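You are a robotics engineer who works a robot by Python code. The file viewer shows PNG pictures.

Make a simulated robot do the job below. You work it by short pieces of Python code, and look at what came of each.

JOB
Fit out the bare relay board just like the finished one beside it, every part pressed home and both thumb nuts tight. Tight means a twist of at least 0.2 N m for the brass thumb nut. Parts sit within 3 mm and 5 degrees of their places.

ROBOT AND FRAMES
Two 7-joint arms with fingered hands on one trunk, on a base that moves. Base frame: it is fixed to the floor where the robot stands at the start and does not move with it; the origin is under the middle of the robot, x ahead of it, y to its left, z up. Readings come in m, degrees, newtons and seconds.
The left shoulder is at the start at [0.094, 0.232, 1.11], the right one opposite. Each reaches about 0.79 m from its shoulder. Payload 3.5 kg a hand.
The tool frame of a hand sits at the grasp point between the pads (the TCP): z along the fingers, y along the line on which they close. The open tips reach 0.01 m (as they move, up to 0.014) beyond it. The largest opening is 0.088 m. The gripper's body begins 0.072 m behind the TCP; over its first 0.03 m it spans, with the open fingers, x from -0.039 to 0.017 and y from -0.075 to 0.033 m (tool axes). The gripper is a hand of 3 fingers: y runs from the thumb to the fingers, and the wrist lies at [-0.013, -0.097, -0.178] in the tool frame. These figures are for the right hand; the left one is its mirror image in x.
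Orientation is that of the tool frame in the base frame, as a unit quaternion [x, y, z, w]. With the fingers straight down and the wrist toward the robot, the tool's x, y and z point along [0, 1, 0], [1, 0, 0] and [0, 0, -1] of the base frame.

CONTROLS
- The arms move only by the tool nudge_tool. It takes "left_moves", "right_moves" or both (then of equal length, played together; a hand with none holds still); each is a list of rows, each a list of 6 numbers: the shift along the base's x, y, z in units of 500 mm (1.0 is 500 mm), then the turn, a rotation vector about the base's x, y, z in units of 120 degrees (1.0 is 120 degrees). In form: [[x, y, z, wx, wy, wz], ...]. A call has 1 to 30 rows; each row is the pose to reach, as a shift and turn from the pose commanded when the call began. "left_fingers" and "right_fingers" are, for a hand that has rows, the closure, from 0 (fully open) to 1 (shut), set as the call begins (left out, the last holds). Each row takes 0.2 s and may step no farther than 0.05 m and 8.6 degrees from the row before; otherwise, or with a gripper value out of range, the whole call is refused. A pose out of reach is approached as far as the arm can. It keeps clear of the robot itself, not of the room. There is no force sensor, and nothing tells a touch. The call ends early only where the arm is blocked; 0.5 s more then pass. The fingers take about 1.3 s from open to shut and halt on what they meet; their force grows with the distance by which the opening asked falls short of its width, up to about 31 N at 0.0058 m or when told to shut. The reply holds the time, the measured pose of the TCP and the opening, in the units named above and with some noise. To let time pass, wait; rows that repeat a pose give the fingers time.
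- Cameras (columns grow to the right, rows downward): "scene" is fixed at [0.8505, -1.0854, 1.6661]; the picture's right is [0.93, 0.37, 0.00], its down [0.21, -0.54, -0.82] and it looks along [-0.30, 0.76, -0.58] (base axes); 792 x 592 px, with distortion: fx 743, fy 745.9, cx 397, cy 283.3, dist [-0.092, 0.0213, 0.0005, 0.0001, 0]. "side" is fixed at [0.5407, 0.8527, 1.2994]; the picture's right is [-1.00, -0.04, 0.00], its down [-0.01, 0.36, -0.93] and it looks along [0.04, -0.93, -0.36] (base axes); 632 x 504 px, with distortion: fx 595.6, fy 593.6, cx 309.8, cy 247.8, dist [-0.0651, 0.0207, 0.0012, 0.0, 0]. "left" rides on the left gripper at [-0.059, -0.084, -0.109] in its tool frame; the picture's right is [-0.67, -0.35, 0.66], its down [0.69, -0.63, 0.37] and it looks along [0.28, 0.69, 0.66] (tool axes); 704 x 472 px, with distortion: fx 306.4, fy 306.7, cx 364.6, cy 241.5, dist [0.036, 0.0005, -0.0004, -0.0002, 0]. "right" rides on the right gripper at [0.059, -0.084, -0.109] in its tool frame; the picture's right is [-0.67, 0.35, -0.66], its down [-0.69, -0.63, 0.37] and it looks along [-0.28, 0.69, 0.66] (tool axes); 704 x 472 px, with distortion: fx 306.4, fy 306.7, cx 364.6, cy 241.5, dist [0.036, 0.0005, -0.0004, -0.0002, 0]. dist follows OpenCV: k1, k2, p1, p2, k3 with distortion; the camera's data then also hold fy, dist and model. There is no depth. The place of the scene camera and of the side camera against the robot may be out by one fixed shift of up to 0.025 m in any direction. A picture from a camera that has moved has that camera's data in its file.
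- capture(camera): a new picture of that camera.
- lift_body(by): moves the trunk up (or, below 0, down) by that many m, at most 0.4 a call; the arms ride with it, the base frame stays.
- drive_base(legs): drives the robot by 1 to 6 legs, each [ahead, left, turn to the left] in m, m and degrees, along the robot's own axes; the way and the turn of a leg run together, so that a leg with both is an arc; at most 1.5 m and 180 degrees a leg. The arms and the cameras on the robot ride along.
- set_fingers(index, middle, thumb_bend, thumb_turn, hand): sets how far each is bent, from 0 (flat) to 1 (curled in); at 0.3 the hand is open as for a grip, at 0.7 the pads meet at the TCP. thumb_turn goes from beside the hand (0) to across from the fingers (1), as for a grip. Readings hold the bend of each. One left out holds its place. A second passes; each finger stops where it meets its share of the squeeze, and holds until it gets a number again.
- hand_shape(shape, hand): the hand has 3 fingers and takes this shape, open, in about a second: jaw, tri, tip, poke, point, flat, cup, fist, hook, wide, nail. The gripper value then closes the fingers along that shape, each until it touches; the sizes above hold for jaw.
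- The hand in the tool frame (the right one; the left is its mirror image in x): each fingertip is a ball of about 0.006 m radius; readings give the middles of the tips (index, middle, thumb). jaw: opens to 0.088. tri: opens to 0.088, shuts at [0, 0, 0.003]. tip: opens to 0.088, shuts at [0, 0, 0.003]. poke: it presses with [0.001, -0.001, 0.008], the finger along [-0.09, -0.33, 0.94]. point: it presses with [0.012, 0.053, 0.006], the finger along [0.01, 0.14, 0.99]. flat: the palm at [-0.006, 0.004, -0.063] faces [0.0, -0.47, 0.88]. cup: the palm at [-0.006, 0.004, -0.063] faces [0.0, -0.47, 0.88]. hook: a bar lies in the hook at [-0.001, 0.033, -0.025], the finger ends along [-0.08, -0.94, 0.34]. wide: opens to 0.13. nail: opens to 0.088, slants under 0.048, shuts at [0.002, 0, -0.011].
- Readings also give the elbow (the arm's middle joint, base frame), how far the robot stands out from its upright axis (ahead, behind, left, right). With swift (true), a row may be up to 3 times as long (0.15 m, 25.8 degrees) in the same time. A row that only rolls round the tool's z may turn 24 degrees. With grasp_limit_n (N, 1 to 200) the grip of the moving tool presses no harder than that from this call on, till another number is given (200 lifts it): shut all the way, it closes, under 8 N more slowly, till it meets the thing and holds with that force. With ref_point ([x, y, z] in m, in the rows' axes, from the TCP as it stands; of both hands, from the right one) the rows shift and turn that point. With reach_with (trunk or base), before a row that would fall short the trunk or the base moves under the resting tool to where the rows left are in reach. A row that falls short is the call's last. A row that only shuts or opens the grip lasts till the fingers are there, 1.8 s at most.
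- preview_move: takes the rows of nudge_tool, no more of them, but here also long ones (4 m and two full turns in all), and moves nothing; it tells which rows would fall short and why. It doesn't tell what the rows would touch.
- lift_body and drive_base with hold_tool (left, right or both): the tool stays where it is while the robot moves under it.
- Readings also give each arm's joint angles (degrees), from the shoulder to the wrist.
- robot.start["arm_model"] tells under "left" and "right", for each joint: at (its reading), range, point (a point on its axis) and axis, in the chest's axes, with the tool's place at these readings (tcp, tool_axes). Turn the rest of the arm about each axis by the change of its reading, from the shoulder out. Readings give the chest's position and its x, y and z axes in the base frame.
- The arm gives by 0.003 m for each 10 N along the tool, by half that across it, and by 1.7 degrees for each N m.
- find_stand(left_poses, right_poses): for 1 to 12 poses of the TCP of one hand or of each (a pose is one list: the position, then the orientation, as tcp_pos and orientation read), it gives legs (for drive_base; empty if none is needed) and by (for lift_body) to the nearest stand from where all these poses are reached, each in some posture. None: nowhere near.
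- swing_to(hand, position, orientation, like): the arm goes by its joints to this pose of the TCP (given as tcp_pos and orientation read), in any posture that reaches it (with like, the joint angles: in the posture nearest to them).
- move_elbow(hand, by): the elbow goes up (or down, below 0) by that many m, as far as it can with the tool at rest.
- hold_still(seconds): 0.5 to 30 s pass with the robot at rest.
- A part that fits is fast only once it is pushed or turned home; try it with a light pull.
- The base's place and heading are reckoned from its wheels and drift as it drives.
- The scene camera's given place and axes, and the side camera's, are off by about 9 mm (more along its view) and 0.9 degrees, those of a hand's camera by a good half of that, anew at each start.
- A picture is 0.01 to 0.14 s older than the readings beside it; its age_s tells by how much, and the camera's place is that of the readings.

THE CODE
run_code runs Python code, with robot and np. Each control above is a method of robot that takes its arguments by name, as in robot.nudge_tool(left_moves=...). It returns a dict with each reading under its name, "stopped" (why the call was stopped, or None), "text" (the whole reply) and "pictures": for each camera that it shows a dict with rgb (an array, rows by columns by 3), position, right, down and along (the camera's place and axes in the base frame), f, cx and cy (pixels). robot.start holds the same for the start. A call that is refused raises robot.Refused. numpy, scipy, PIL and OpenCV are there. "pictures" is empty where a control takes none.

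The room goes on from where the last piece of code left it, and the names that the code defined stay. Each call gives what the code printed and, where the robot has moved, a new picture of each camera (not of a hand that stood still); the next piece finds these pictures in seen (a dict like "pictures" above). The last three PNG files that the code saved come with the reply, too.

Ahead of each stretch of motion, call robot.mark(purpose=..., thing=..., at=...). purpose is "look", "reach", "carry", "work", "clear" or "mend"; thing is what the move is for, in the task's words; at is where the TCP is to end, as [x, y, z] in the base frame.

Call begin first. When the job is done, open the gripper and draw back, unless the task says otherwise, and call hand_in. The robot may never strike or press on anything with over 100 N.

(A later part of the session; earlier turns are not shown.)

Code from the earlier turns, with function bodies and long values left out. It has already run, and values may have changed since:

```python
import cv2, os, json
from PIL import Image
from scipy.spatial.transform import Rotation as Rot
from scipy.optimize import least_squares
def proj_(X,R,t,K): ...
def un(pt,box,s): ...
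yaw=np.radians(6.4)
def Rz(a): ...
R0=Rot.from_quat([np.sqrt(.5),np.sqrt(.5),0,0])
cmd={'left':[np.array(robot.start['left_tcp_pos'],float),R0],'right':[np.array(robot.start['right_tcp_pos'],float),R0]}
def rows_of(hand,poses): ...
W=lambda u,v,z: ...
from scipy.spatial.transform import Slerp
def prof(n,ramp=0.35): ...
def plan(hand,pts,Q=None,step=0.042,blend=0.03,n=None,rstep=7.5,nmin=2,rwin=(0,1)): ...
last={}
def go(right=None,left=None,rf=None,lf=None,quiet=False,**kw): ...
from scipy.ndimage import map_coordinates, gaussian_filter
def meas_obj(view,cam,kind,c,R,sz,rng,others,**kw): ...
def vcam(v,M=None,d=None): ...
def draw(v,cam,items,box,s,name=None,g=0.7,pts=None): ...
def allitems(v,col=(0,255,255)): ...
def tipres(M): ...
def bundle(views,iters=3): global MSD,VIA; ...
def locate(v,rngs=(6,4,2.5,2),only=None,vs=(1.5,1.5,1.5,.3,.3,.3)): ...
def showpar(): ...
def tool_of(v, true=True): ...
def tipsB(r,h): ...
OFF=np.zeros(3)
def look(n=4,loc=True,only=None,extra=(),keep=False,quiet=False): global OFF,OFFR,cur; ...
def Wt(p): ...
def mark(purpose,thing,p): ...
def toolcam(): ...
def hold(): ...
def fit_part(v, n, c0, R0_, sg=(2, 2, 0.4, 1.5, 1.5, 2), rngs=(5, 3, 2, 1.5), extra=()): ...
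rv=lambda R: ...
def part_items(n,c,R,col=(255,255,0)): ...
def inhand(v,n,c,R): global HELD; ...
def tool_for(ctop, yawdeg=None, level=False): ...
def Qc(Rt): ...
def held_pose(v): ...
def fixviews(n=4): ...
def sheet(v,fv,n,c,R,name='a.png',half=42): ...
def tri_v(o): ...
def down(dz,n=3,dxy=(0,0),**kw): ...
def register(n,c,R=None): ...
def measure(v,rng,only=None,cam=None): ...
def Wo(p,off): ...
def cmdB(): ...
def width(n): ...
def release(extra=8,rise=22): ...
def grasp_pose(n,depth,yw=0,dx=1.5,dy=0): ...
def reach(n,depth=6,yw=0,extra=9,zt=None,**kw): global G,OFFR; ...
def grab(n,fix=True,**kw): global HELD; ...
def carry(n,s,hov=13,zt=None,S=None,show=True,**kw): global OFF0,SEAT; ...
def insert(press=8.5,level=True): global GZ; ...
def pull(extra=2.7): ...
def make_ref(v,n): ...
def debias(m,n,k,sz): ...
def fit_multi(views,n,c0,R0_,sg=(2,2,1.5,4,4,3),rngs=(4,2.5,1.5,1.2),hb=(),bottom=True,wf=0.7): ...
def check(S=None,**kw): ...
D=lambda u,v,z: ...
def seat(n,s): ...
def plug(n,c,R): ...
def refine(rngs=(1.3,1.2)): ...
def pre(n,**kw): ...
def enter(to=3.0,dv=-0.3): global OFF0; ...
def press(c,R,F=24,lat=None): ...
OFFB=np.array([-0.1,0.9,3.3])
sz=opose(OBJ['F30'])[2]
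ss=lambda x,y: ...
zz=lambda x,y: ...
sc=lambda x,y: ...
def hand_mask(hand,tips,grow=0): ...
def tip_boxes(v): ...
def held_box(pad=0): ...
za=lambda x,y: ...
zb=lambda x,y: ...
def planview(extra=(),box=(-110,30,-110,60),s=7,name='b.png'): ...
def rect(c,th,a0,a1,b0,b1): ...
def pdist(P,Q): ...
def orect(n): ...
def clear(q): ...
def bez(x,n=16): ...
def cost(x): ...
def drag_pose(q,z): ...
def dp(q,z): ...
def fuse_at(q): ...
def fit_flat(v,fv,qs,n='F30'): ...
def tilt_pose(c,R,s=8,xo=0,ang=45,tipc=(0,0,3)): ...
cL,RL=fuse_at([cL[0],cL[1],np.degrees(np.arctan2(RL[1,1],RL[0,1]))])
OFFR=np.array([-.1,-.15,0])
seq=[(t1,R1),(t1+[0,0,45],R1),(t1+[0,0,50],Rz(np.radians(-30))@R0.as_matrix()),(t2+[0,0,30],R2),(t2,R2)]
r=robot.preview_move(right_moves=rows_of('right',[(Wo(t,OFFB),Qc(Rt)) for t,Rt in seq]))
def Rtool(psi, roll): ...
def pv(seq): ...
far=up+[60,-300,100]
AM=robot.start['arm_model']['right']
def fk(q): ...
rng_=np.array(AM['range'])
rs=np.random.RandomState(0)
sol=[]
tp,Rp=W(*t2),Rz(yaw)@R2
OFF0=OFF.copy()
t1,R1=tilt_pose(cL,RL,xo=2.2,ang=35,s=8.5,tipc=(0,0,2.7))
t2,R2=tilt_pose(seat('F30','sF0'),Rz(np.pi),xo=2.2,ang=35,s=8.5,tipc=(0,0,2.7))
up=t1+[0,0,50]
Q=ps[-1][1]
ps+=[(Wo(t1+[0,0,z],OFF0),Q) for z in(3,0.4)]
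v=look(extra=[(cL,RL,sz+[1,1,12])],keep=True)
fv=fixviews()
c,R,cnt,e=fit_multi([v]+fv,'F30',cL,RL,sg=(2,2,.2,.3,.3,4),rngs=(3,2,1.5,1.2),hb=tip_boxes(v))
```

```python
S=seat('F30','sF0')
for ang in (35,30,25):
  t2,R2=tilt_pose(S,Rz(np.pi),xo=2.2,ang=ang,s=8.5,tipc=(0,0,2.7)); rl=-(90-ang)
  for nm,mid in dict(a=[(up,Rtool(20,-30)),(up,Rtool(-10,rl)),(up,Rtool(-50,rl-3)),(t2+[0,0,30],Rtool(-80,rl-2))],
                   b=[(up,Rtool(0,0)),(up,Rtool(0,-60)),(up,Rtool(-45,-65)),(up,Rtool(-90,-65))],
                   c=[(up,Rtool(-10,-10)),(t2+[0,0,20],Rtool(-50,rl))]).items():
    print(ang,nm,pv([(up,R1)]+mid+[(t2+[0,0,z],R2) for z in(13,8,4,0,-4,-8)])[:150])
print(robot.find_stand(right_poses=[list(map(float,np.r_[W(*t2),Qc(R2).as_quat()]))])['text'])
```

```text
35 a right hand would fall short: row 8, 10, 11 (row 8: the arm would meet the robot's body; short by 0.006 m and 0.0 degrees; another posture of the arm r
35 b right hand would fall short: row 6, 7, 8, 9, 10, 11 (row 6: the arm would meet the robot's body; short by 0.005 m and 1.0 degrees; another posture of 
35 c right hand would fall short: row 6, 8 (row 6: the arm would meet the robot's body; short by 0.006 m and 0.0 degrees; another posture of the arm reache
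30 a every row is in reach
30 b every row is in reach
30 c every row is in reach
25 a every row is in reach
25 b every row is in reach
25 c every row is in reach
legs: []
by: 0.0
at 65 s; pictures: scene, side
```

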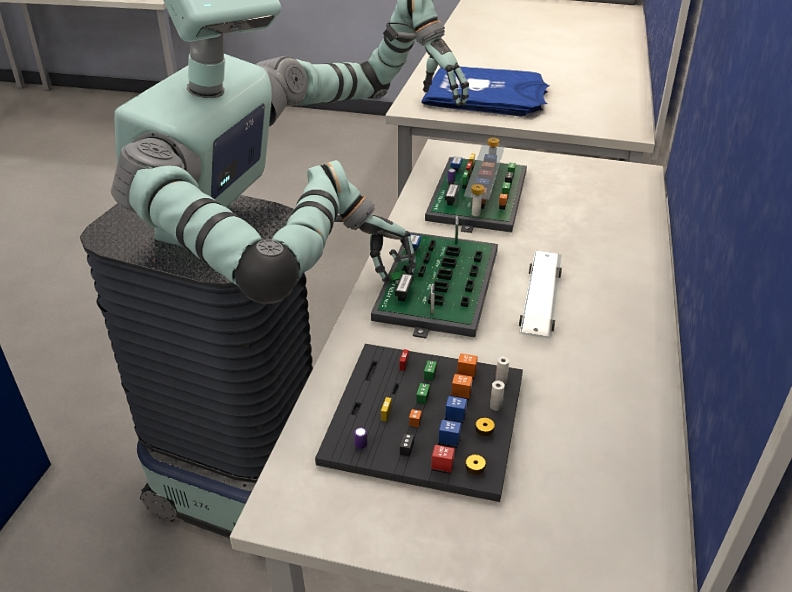

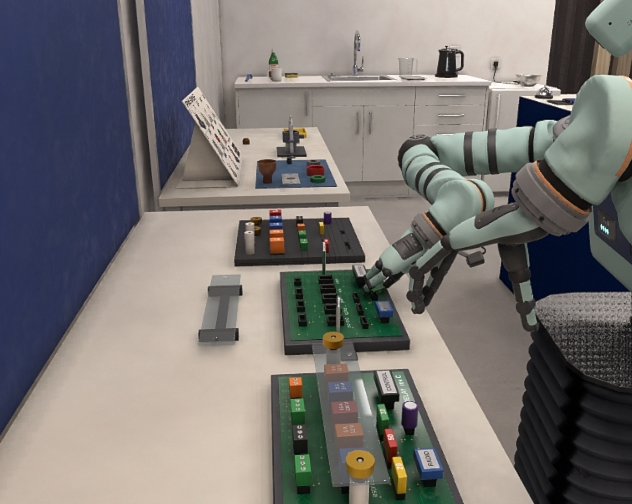

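```python
t1,R1=tilt_pose(cL,RL,xo=1.9,ang=27,s=8,tipc=(0,0,2.7))
go(right=plan('right',[Wt(t1)],Qc(R1),n=2),quiet=True)
v=look(extra=[(cL,RL,sz+[1,1,12])]); vref=v
print('tips in fuse frame',(v['t']+v['tips']@v['Rt'].T-cL)@RL)
# reference for the edges of the lying fuse
RLt=RL@Rz(np.pi)   # true fuse frame: label's up is down
m=meas_obj(v,vcam(v),'box',cL,RLt,sz,1.5,[],ds=1.0)
go(right=hold(),rf=1.0,grasp_limit_n=12); print(last['right_fingertips'],last['right_bend'])
v=look(extra=[(cL,RL,sz+[1,1,12])]); inhand(v,'F30',cL,RLt); hand_boxes=tip_boxes
c,R=check(None,sg=(2,2,1,3,3,3)); print(c-cL,rv(R@RLt.T))
v=cur; print('tips in fuse frame',(v['t']+v['tips']@v['Rt'].T-c)@R)
draw(v,vcam(v),part_items('F30',c,R),(280,225,410,365),7,'b.png',g=0.55,pts=proj_(v['tips'],*toolcam()));
```

```text
look (548, 0.22) tool [-75.8 -30.1 890.7] vis-nom [-0.9  0.4 -0.3] off [0.5 0.6 5.4] [ 0.07 -0.54 -0.21] tcp-reading [-0.2  0.7 -1.9]
tips in fuse frame [[  3.0606  23.1098  -9.5121]
 [ 44.306   -2.157    4.7189]
 [  3.5214 -23.8885  -8.0871]]
t=66.7 stop None cmdB [-76.3 -30.6 885.3] err [-0.2  2.   5.2] rot [ 0.2  -0.39 -0.24] w 0.0244
[[-0.0013, 0.0203, 0.0035], [-0.0073, -0.003, -0.0414], [0.0003, -0.0167, 0.0013]] [0.56, 0.94, 0.59, 1.0]
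look (555, 0.22) tool [-75.6 -29.1 890.9] vis-nom [ 1.7 -0.5  0.3] off [0.7 1.6 5.5] [ 0.09 -0.57 -0.18] tcp-reading [-0.9  0.4 -0.4]
  tool [-75.6 -29.1 890.9] off [0.7 1.6 5.5] [ 0.1 -0.6 -0.2] | slip [ 0.5  1.  -0. ] rot [-98.3  48.   92.1] {'right': 57, 'scene': 6, 'side': 20} 0.15 
[ 0.5507  1.0368 -0.0212] [-1.6386 -2.9307  2.9254]
tips in fuse frame [[ -2.0114 -19.6652 -11.126 ]
 [-45.9907   1.9443   2.7935]
 [ -4.1977  17.1159  -6.7935]]
at 67 s; pictures: scene, right, side, a.png, b.png
```

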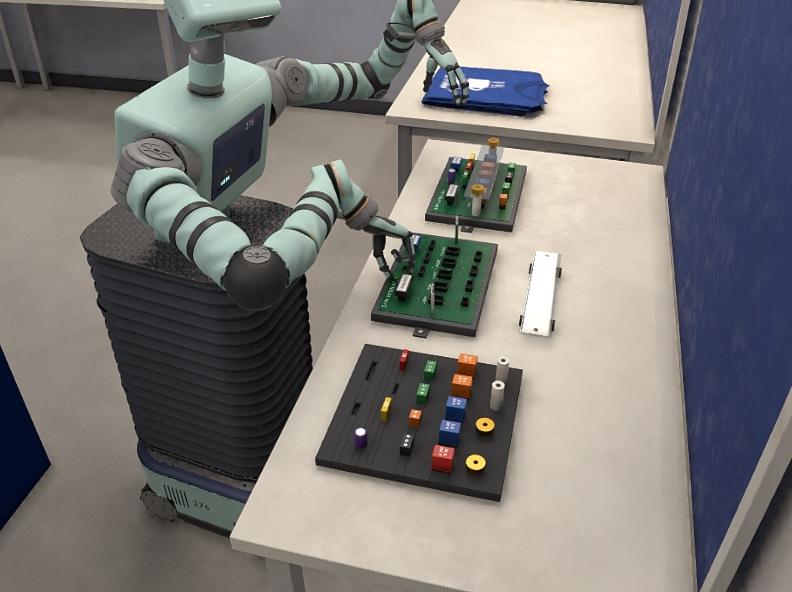

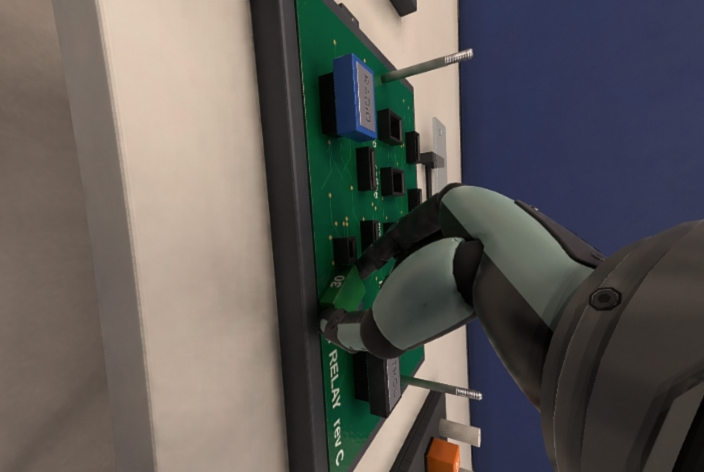

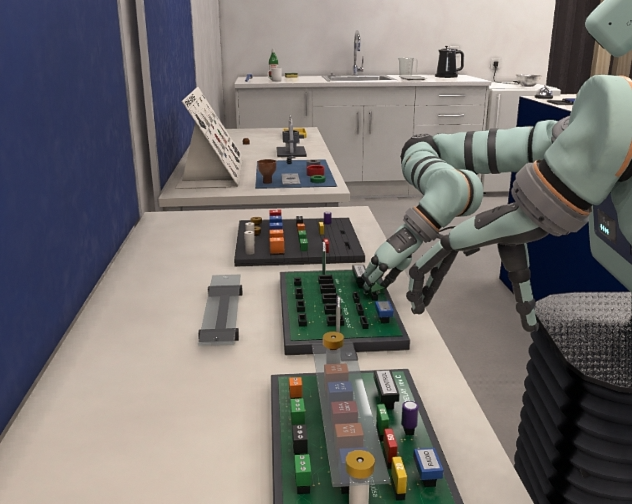

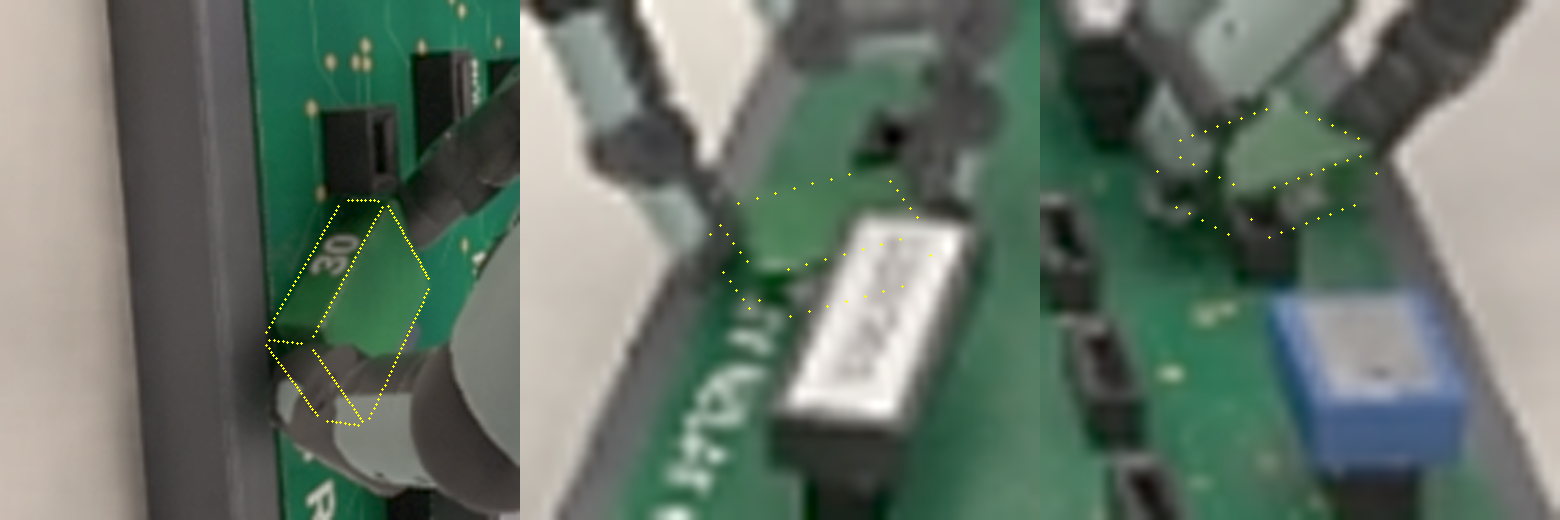

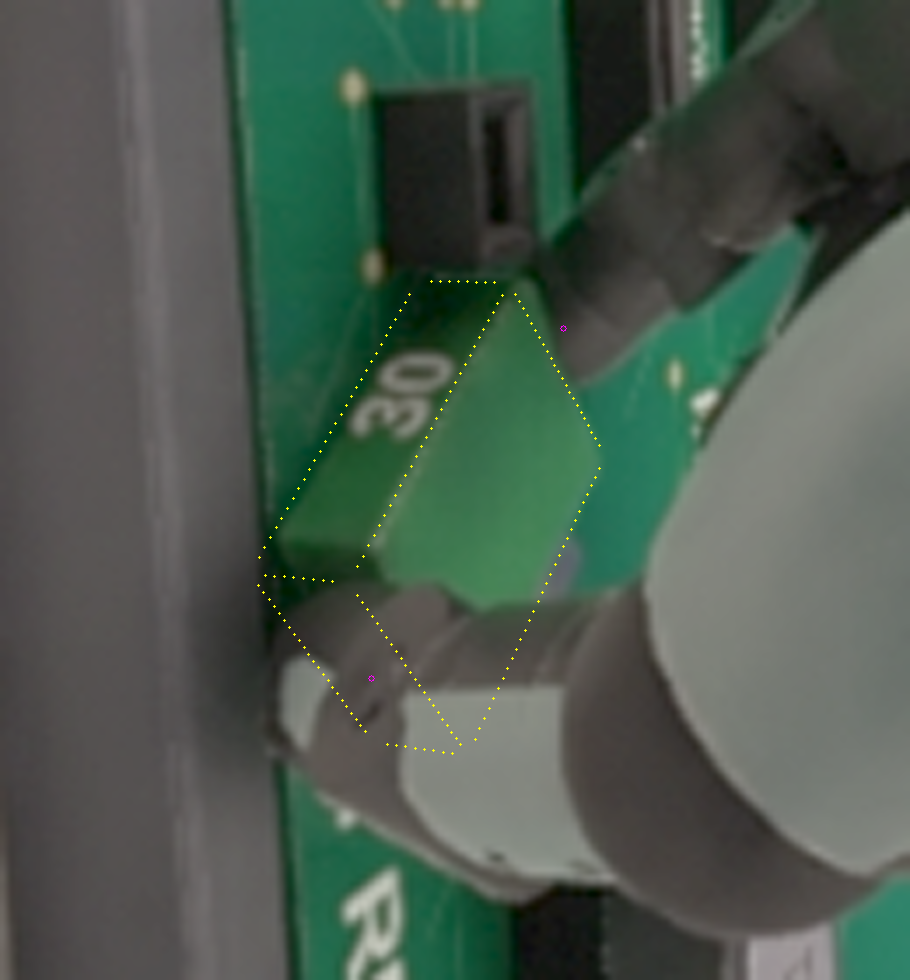

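```python
inhand(cur,'F30',cL+RL[:,1]*2.3,RLt)
c,R=check(None,sg=(2,2,1,3,3,3),rngs=(3,2,1.5,1.2),show=False); print(c-cL,rv(R@RLt.T))
p,Q=cmd['right']
go(right=[(p+D(-.6*f,.8*f,z),Q) for z,f in((2.5,.3),(7,1),(13,2),(17,2))],quiet=True); print(last['right_fingertips'],last['right_bend'],last['right_grip_width'])
c,R=check(None,sg=(2,2,2,6,6,6)); print(rv(R@RLt.T))
v=cur; print('tips in fuse frame',(v['t']+v['tips']@v['Rt'].T-c)@R)
draw(v,vcam(v),part_items('F30',c,R),(280,225,410,365),7,'b.png',g=0.55,pts=proj_(v['tips'],*toolcam()));
```

```text
tool [-75.6 -29.1 890.9] off [0.7 1.6 5.5] [ 0.1 -0.6 -0.2] | slip [ 0.7  0.  -0.9] rot [-97.9  55.   91.4] {'right': 59, 'scene': 5, 'side': 18} 0.22 
[ 2.6319  1.3193 -0.8907] [-5.8895 -0.7816  0.1902]
[[-0.001, 0.0184, 0.0017], [-0.0073, -0.0021, -0.0485], [0.0004, -0.0187, 0.0026]] [0.58, 1.0, 0.59, 1.0] 0.0238
  tool [-77.4 -27.8 906.2] off [0.1 1.2 3.8] [-0.  -0.3 -0.2] | slip [-0.2  0.4  0.7] rot [-103.4   39.    87.6] {'right': 73, 'scene': 20, 'side': 12} 0.17 
[  1.16   -10.379    6.4177]
tips in fuse frame [[ -1.2303 -15.7454 -10.4174]
 [-52.7314  -5.1185   4.2347]
 [ -6.0152  20.7504  -5.484 ]]
at 68 s; pictures: scene, right, side, a.png, b.png
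```

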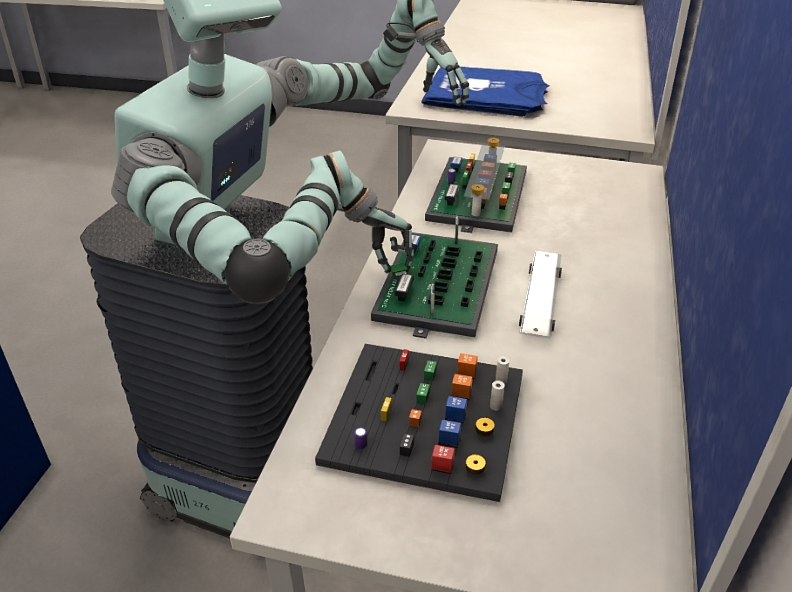

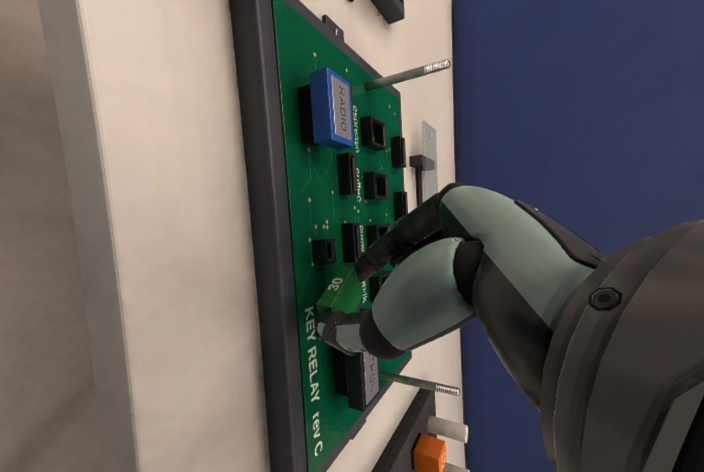

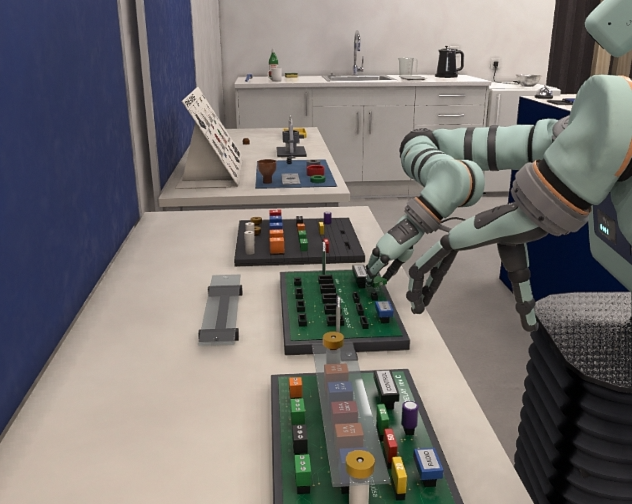

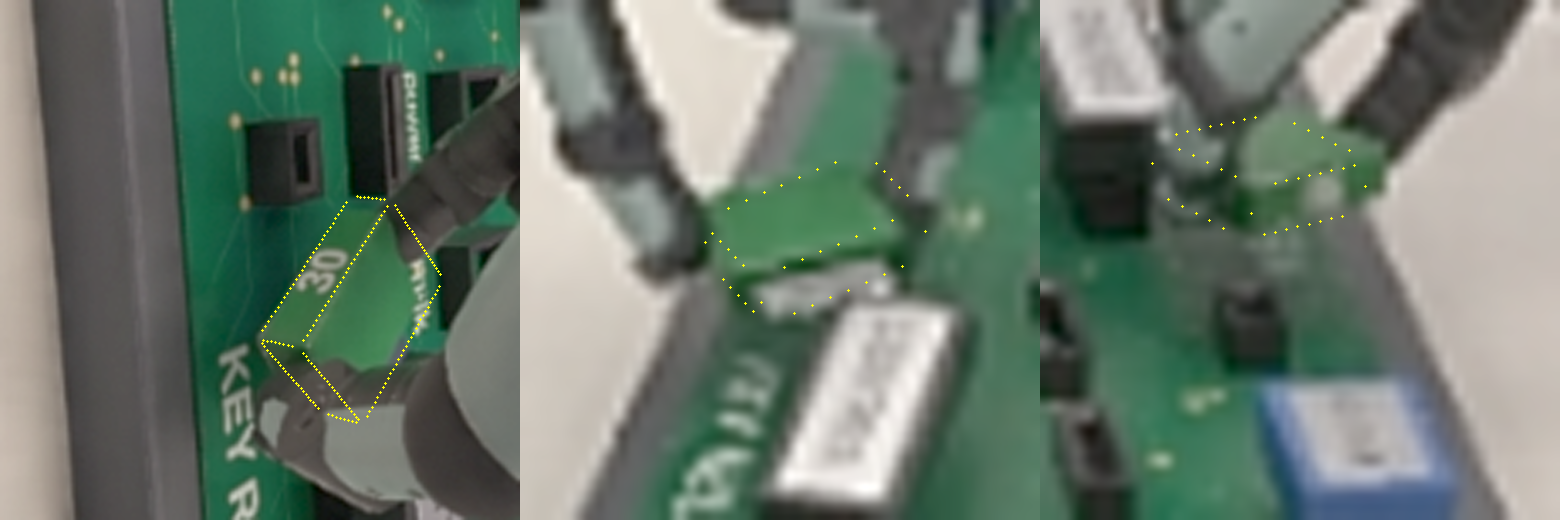

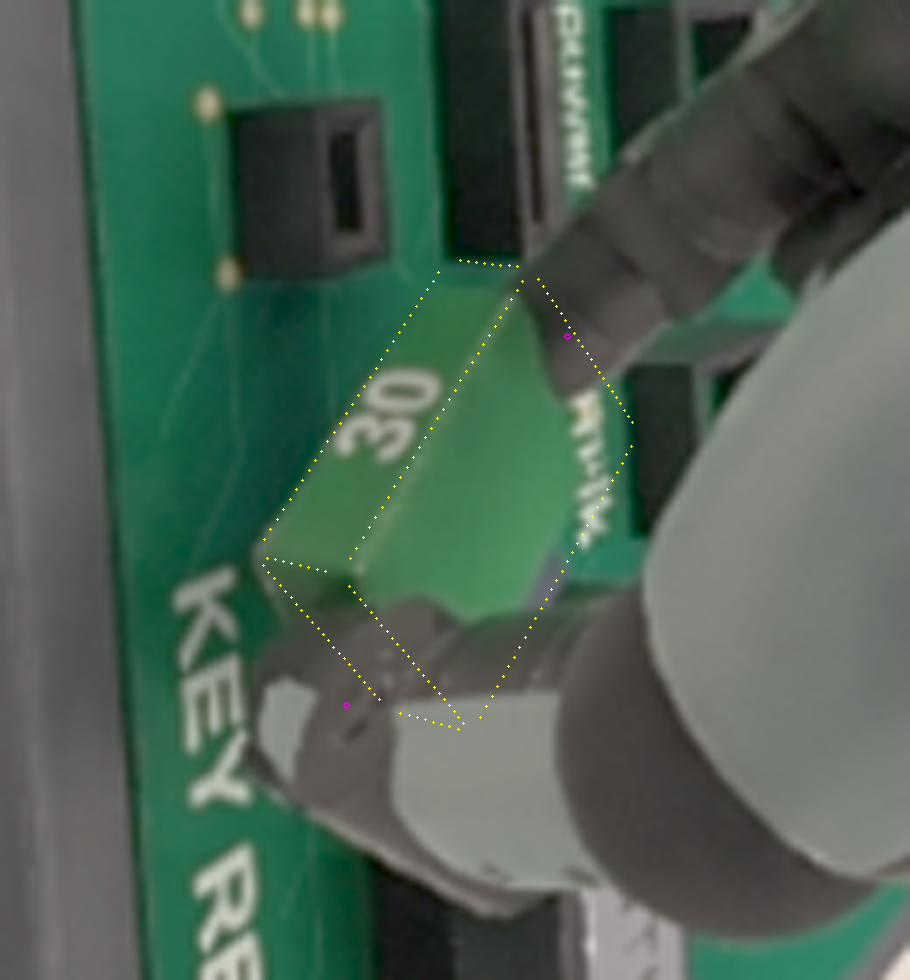

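```python
v=look(n=12,extra=[held_box(3)]); fv=fixviews(16)
def chroma(w,box,s):
    x0,y0,x1,y1=box; a=w['rgb'][y0:y1,x0:x1].astype(np.float32)
    a=cv2.resize(a,None,fx=s,fy=s,interpolation=cv2.INTER_CUBIC); m=a.mean(2,keepdims=True)
    return np.clip(255*(np.clip(m+(a-m)*1.8,0,255)/170)**0.7,0,255).astype(np.uint8)
Image.fromarray(chroma(v,(305,255,385,335),12)).save('a.png')
Image.fromarray(np.hstack([chroma(fv[0],(380,252,416,288),20),chroma(fv[1],(357,262,393,298),20)])).save('b.png')
```

```text
look (614, 0.21) tool [-77.4 -27.8 906.2] vis-nom [ 0.8 -1.1  0.1] off [0.1 1.2 3.8] [-0.01 -0.25 -0.15] tcp-reading [-0.9  0.9  0.1]
at 68 s; pictures: a.png, b.png
```

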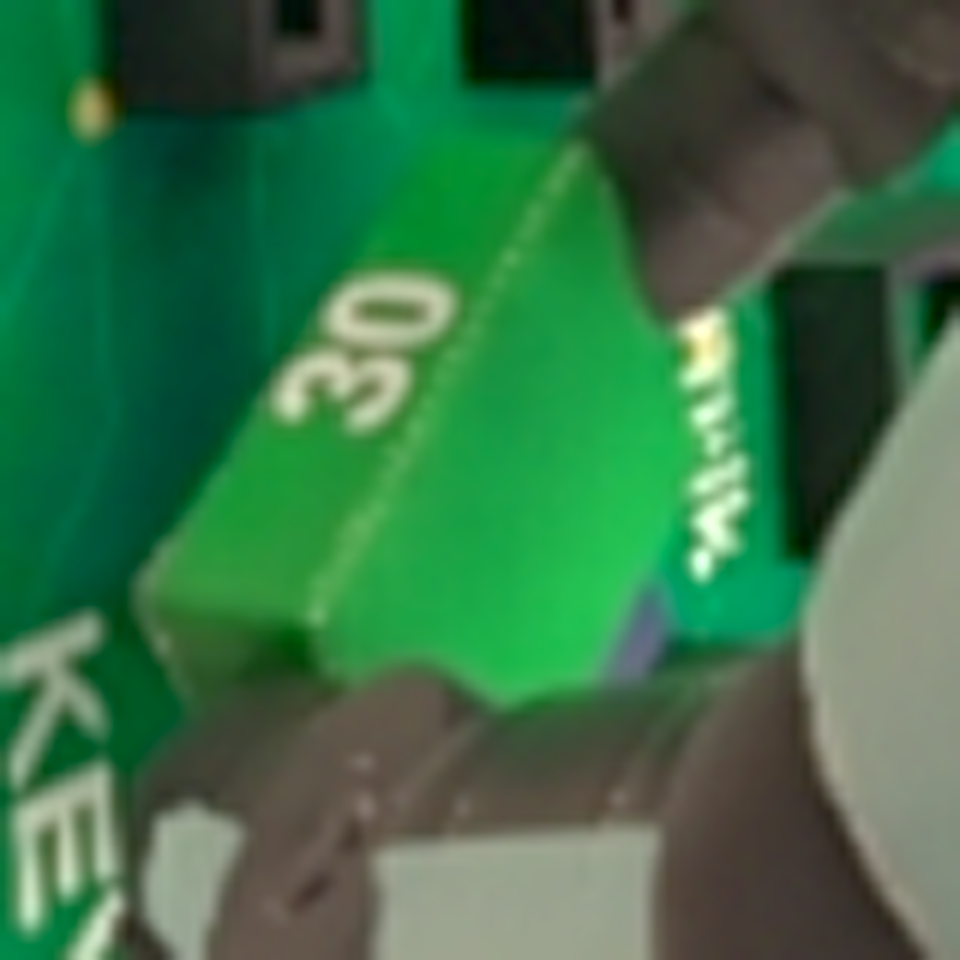

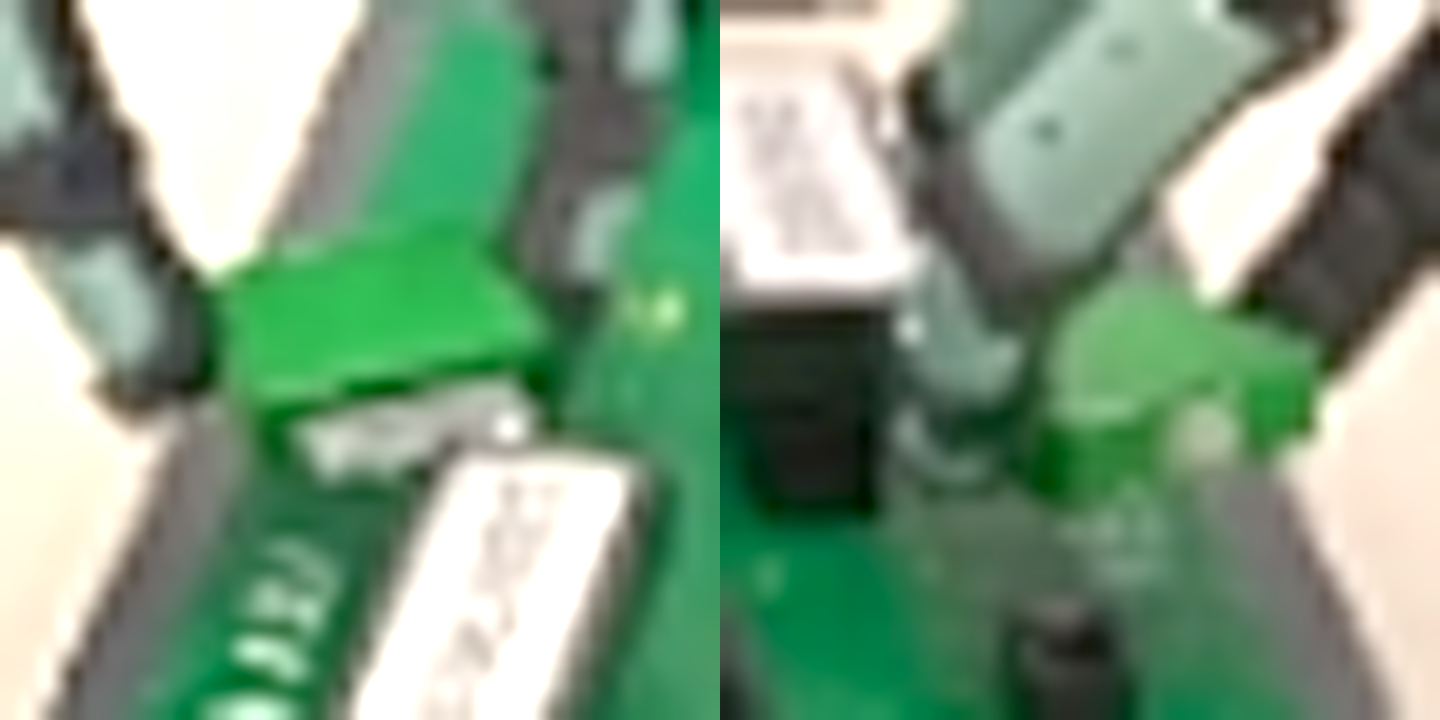

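```python
def boost(w,k=2.5):
    w=dict(w); a=w['img']; m=a.mean(2,keepdims=True); w['img']=(m+(a-m)*k).astype(np.float32); return w
_fm=fit_multi; BOOST=[2.5]
def fit_multi(views,n,*a,**kw): return _fm([boost(w,BOOST[0]) for w in views] if n in('F30','Tg1','Tg2') else views,n,*a,**kw)
za=lambda x,y:un((x,y),(305,255),12); zs_=lambda x,y:un((x,y),(380,252),20); zd=lambda x,y:un((x-720,y),(357,262),20)
def pnp(ob,c0,R0_,sz):
    def f(x):
        R=Rot.from_rotvec(np.radians(x[3:])).as_matrix()@R0_
        return np.concatenate([proj_(c0+x[:3]+R@(np.array(L)*sz),*vcam(w))[0]-uv for w,L,uv in ob])
    s=least_squares(f,np.zeros(6),loss='soft_l1',f_scale=0.6); print(np.round(s.x,1),np.round(s.fun,1))
    return c0+s.x[:3],Rot.from_rotvec(np.radians(s.x[3:])).as_matrix()@R0_
ob=[(v,(.5,.5,0),za(138,595)),(v,(-.5,.5,0),za(312,628)),(v,(-.5,-.5,0),za(588,140)),(v,(.5,-.5,0),za(440,135)),(v,(-.5,-.5,-1),za(700,455)),
 (fv[0],(-.5,.5,0),zs_(205,280)),(fv[0],(-.5,-.5,0),zs_(455,222)),(fv[0],(-.5,.5,-1),zs_(255,410)),(fv[0],(-.5,-.5,-1),zs_(550,335)),
 (fv[1],(-.5,.5,0),zd(1322,350)),(fv[1],(.5,.5,0),zd(1310,425)),(fv[1],(-.5,-.5,0),zd(1060,425)),(fv[1],(.5,-.5,0),zd(1050,505))]
c,R=pnp(ob,cL+[0,0,15],RLt,sz); inhand(v,'F30',c,R)
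c,R=check(None,sg=(2,2,2,4,4,4),rngs=(2,1.5,1.2)); print(rv(RLt.T@R))
v=cur; print('tips in fuse frame',(v['t']+v['tips']@v['Rt'].T-c)@R)
draw(v,vcam(v),part_items('F30',c,R),(305,255,385,335),12,'b.png',g=0.55)
SEAT=S=seat('F30','sF0'); t2,R2=tool_for(S,level=True); print(t2,R2,np.degrees(np.arccos(-R2[2,2])))
OFFR=np.array([-.1,-.15,0]); up=cur['t']+[0,0,30]
print(pv([(up,cur['Rt']),(up,Rtool(-10,-10)),(t2+[0,0,30],Rtool(-50,-63))]+[(t2+[0,0,z],R2) for z in(13,8,4,0,-4,-8)])[:200])
```

```text
[-0.8  2.3  0.9  3.1  1.4 -1.1] [-0.2  0.2  0.3 -0.2  0.7  0.3 -0.7 -0.5  0.7  0.2 -0.9 -0.1  1.4 -0.1  0.   0.1  0.2  0.9 -0.3 -0.   0.3  0.9  0.3  0.2  0.8  1. ]
  tool [-77.4 -27.8 906.2] off [0.1 1.2 3.8] [-0.  -0.2 -0.2] | slip [ 0.1 -0.1 -0. ] rot [-88.8  46.8  94. ] {'right': 78, 'scene': 16, 'side': 19} 0.19 
[ 1.1096 -4.2103 -1.8329]
tips in fuse frame [[ -3.9065 -18.1219  -7.92  ]
 [-50.8187   1.1952  12.2314]
 [ -3.6103  19.0139  -7.7666]]
[-42.8211  -3.5117 904.4367] [[ 0.5146  0.0371  0.8566]
 [ 0.0326 -0.9992  0.0237]
 [ 0.8568  0.0157 -0.5154]] 58.97832425106885
every row is in reach
at 68 s; pictures: scene, side, a.png, b.png
```

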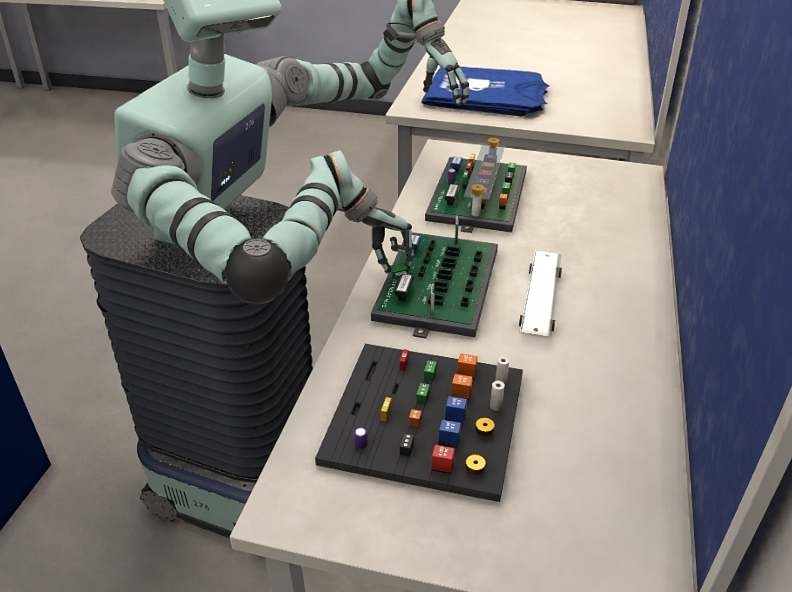

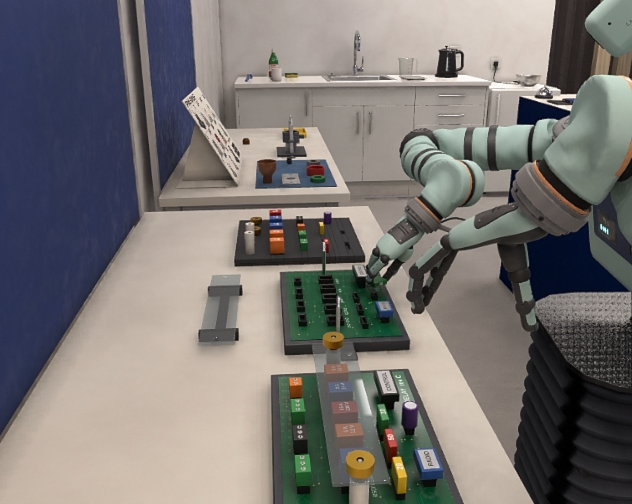

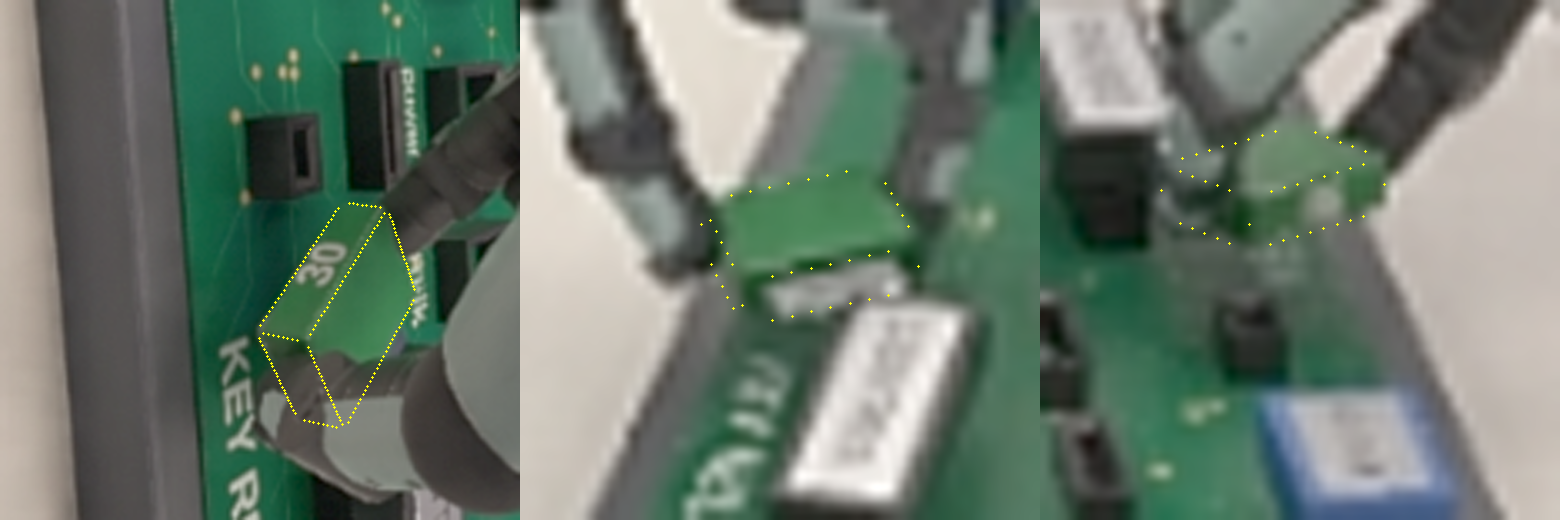

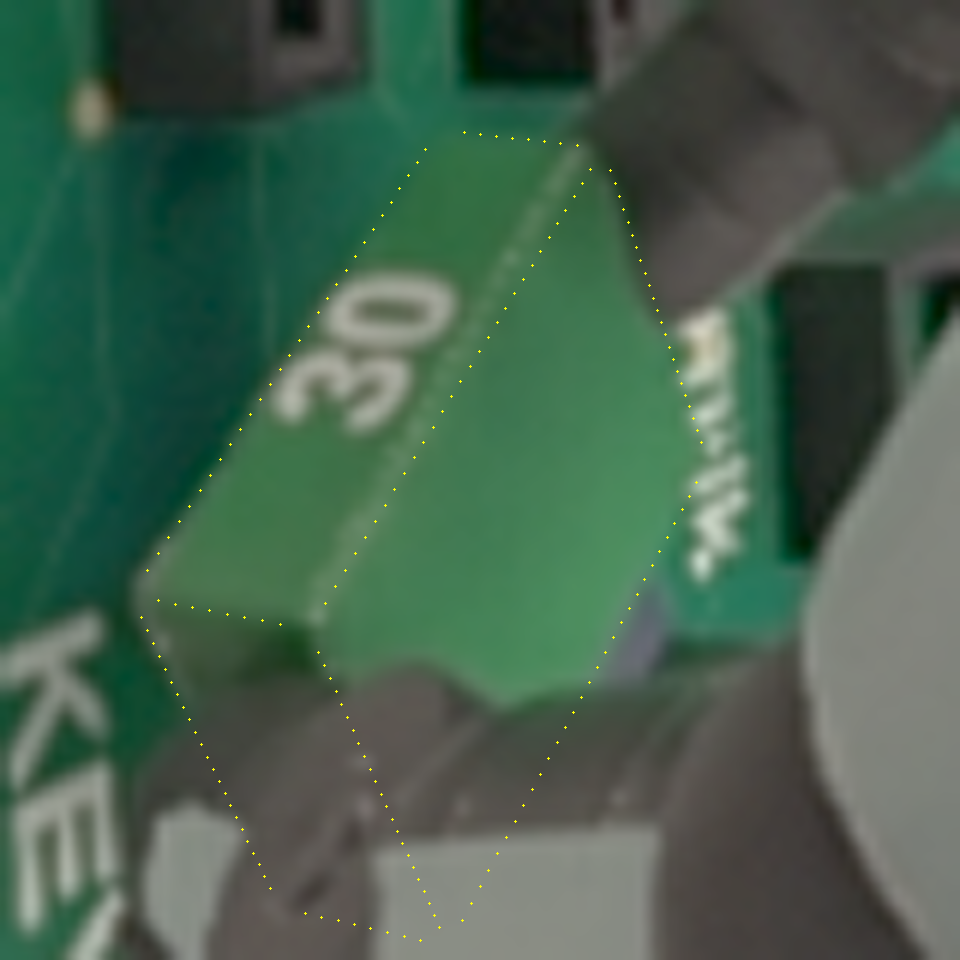

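```python
def keypath(keys,maxrot=8.2,maxstep=0.04,ramp=0.2,nmax=30,sm=0.12):
    # keys: list of (base position, Rotation); smoothed path through them, from the commanded pose
    keys=[tuple(cmd['right'])]+keys; P=np.array([k[0] for k in keys]); Qs=Rot.from_quat([k[1].as_quat() for k in keys])
    d=np.maximum(np.linalg.norm(np.diff(P,axis=0),axis=1)/maxstep,np.degrees((Qs[1:]*Qs[:-1].inv()).magnitude())/maxrot); d=np.maximum(d,1.0); s=np.r_[0,np.cumsum(d)]/d.sum()
    ts=np.linspace(0,1,401); Pp=np.c_[[np.interp(ts,s,P[:,k]) for k in range(3)]].T; q=Slerp(s,Qs)(ts).as_quat()
    for i in range(1,len(q)):
        if q[i]@q[i-1]<0: q[i]*=-1
    def smo(A):
        k=int(400*sm); B=np.vstack([2*A[0]-A[k:0:-1],A,2*A[-1]-A[-2:-k-2:-1]]); return gaussian_filter(B,(k/3,0))[k:-k]
    Pp,q=smo(Pp),smo(q)
    for n in range(2,nmax+1):
        f=prof(n,ramp); pp=np.c_[[np.interp(f,ts,Pp[:,k]) for k in range(3)]].T; qq=Rot.from_quat(np.c_[[np.interp(f,ts,q[:,k]) for k in range(4)]].T)
        al=Rot.from_quat(np.vstack([Qs[0].as_quat(),qq.as_quat()]))
        if np.degrees((al[1:]*al[:-1].inv()).magnitude()).max()<maxrot and np.linalg.norm(np.diff(np.vstack([P[0],pp]),axis=0),axis=1).max()<maxstep: break
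    return [(pp[i],qq[i]) for i in range(n)]
t0c=cur['t']
ks=[(t0c+[0,0,22],Rtool(24,18)),(t0c+[8,8,32],Rtool(-10,-15)),(t2+[-4,0,32],Rtool(-50,-55)),(t2+[0,0,26],Rtool(-82,-60)),(t2+[0,0,14],R2)]
ps=keypath([(Wo(t,OFFB),Qc(Rt)) for t,Rt in ks]); print(len(ps),np.round(rows_of('right',ps)[-1],2))
txt=robot.preview_move(right_moves=rows_of('right',ps))['text']; print(txt)
if txt.startswith('every'):
    mark('mend','green 30 fuse',t2)
    go(right=ps,rf=1.0,grasp_limit_n=9); print(last['right_fingertips'],last['right_joint angles'])
    c,R=check(SEAT,sg=(2,2,2,6,6,6),rngs=(4,2.5,1.5,1.2),keep=True); v=cur; print(v['d'])
    draw(v,vcam(v),allitems(v)+part_items('F30',c,R)+[('box',c-R[:,2]*sz[2],R,np.array([3.5,20,9.4]),(255,0,255))],(290,235,410,355),8,'b.png',g=0.55)
```

```text
23 [ 0.06  0.06  0.03  0.78 -0.3  -0.79]
every row is in reach
right fingertips at the last pose, as now bent (base frame): [[0.51, -0.052, 0.915], [0.46, -0.039, 0.937], [0.505, -0.015, 0.916]]
t=72.8 stop None cmdB [-42.7  -4.4 915.1] err [-0.2  1.4  2.5] rot [-0.24 -0.1  -0.16] w 0.0241
[[-0.0002, 0.0193, 0.0035], [-0.007, -0.0024, -0.048], [0.0015, -0.0184, 0.0029]] [37.7, -7.9, -40.1, 110.6, -6.9, -139.1, 173.5]
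  tool [-42.7  -2.8 918.8] off [-0.   1.6  3.7] [-0.1 -0.  -0.2] | slip [ 0.5 -0.5  0.5] rot [-0.1  1.6  1.8] {'right': 78, 'scene': 14, 'side': 12} 0.14 | to seat [ 0.6  0.3 14.9]
     plug tip off [-0.21  0.19]
[-1.1394 -1.1085 -0.0498  0.2312  0.1887 -0.0862]
at 73 s; pictures: scene, right, side, a.png, b.png
```

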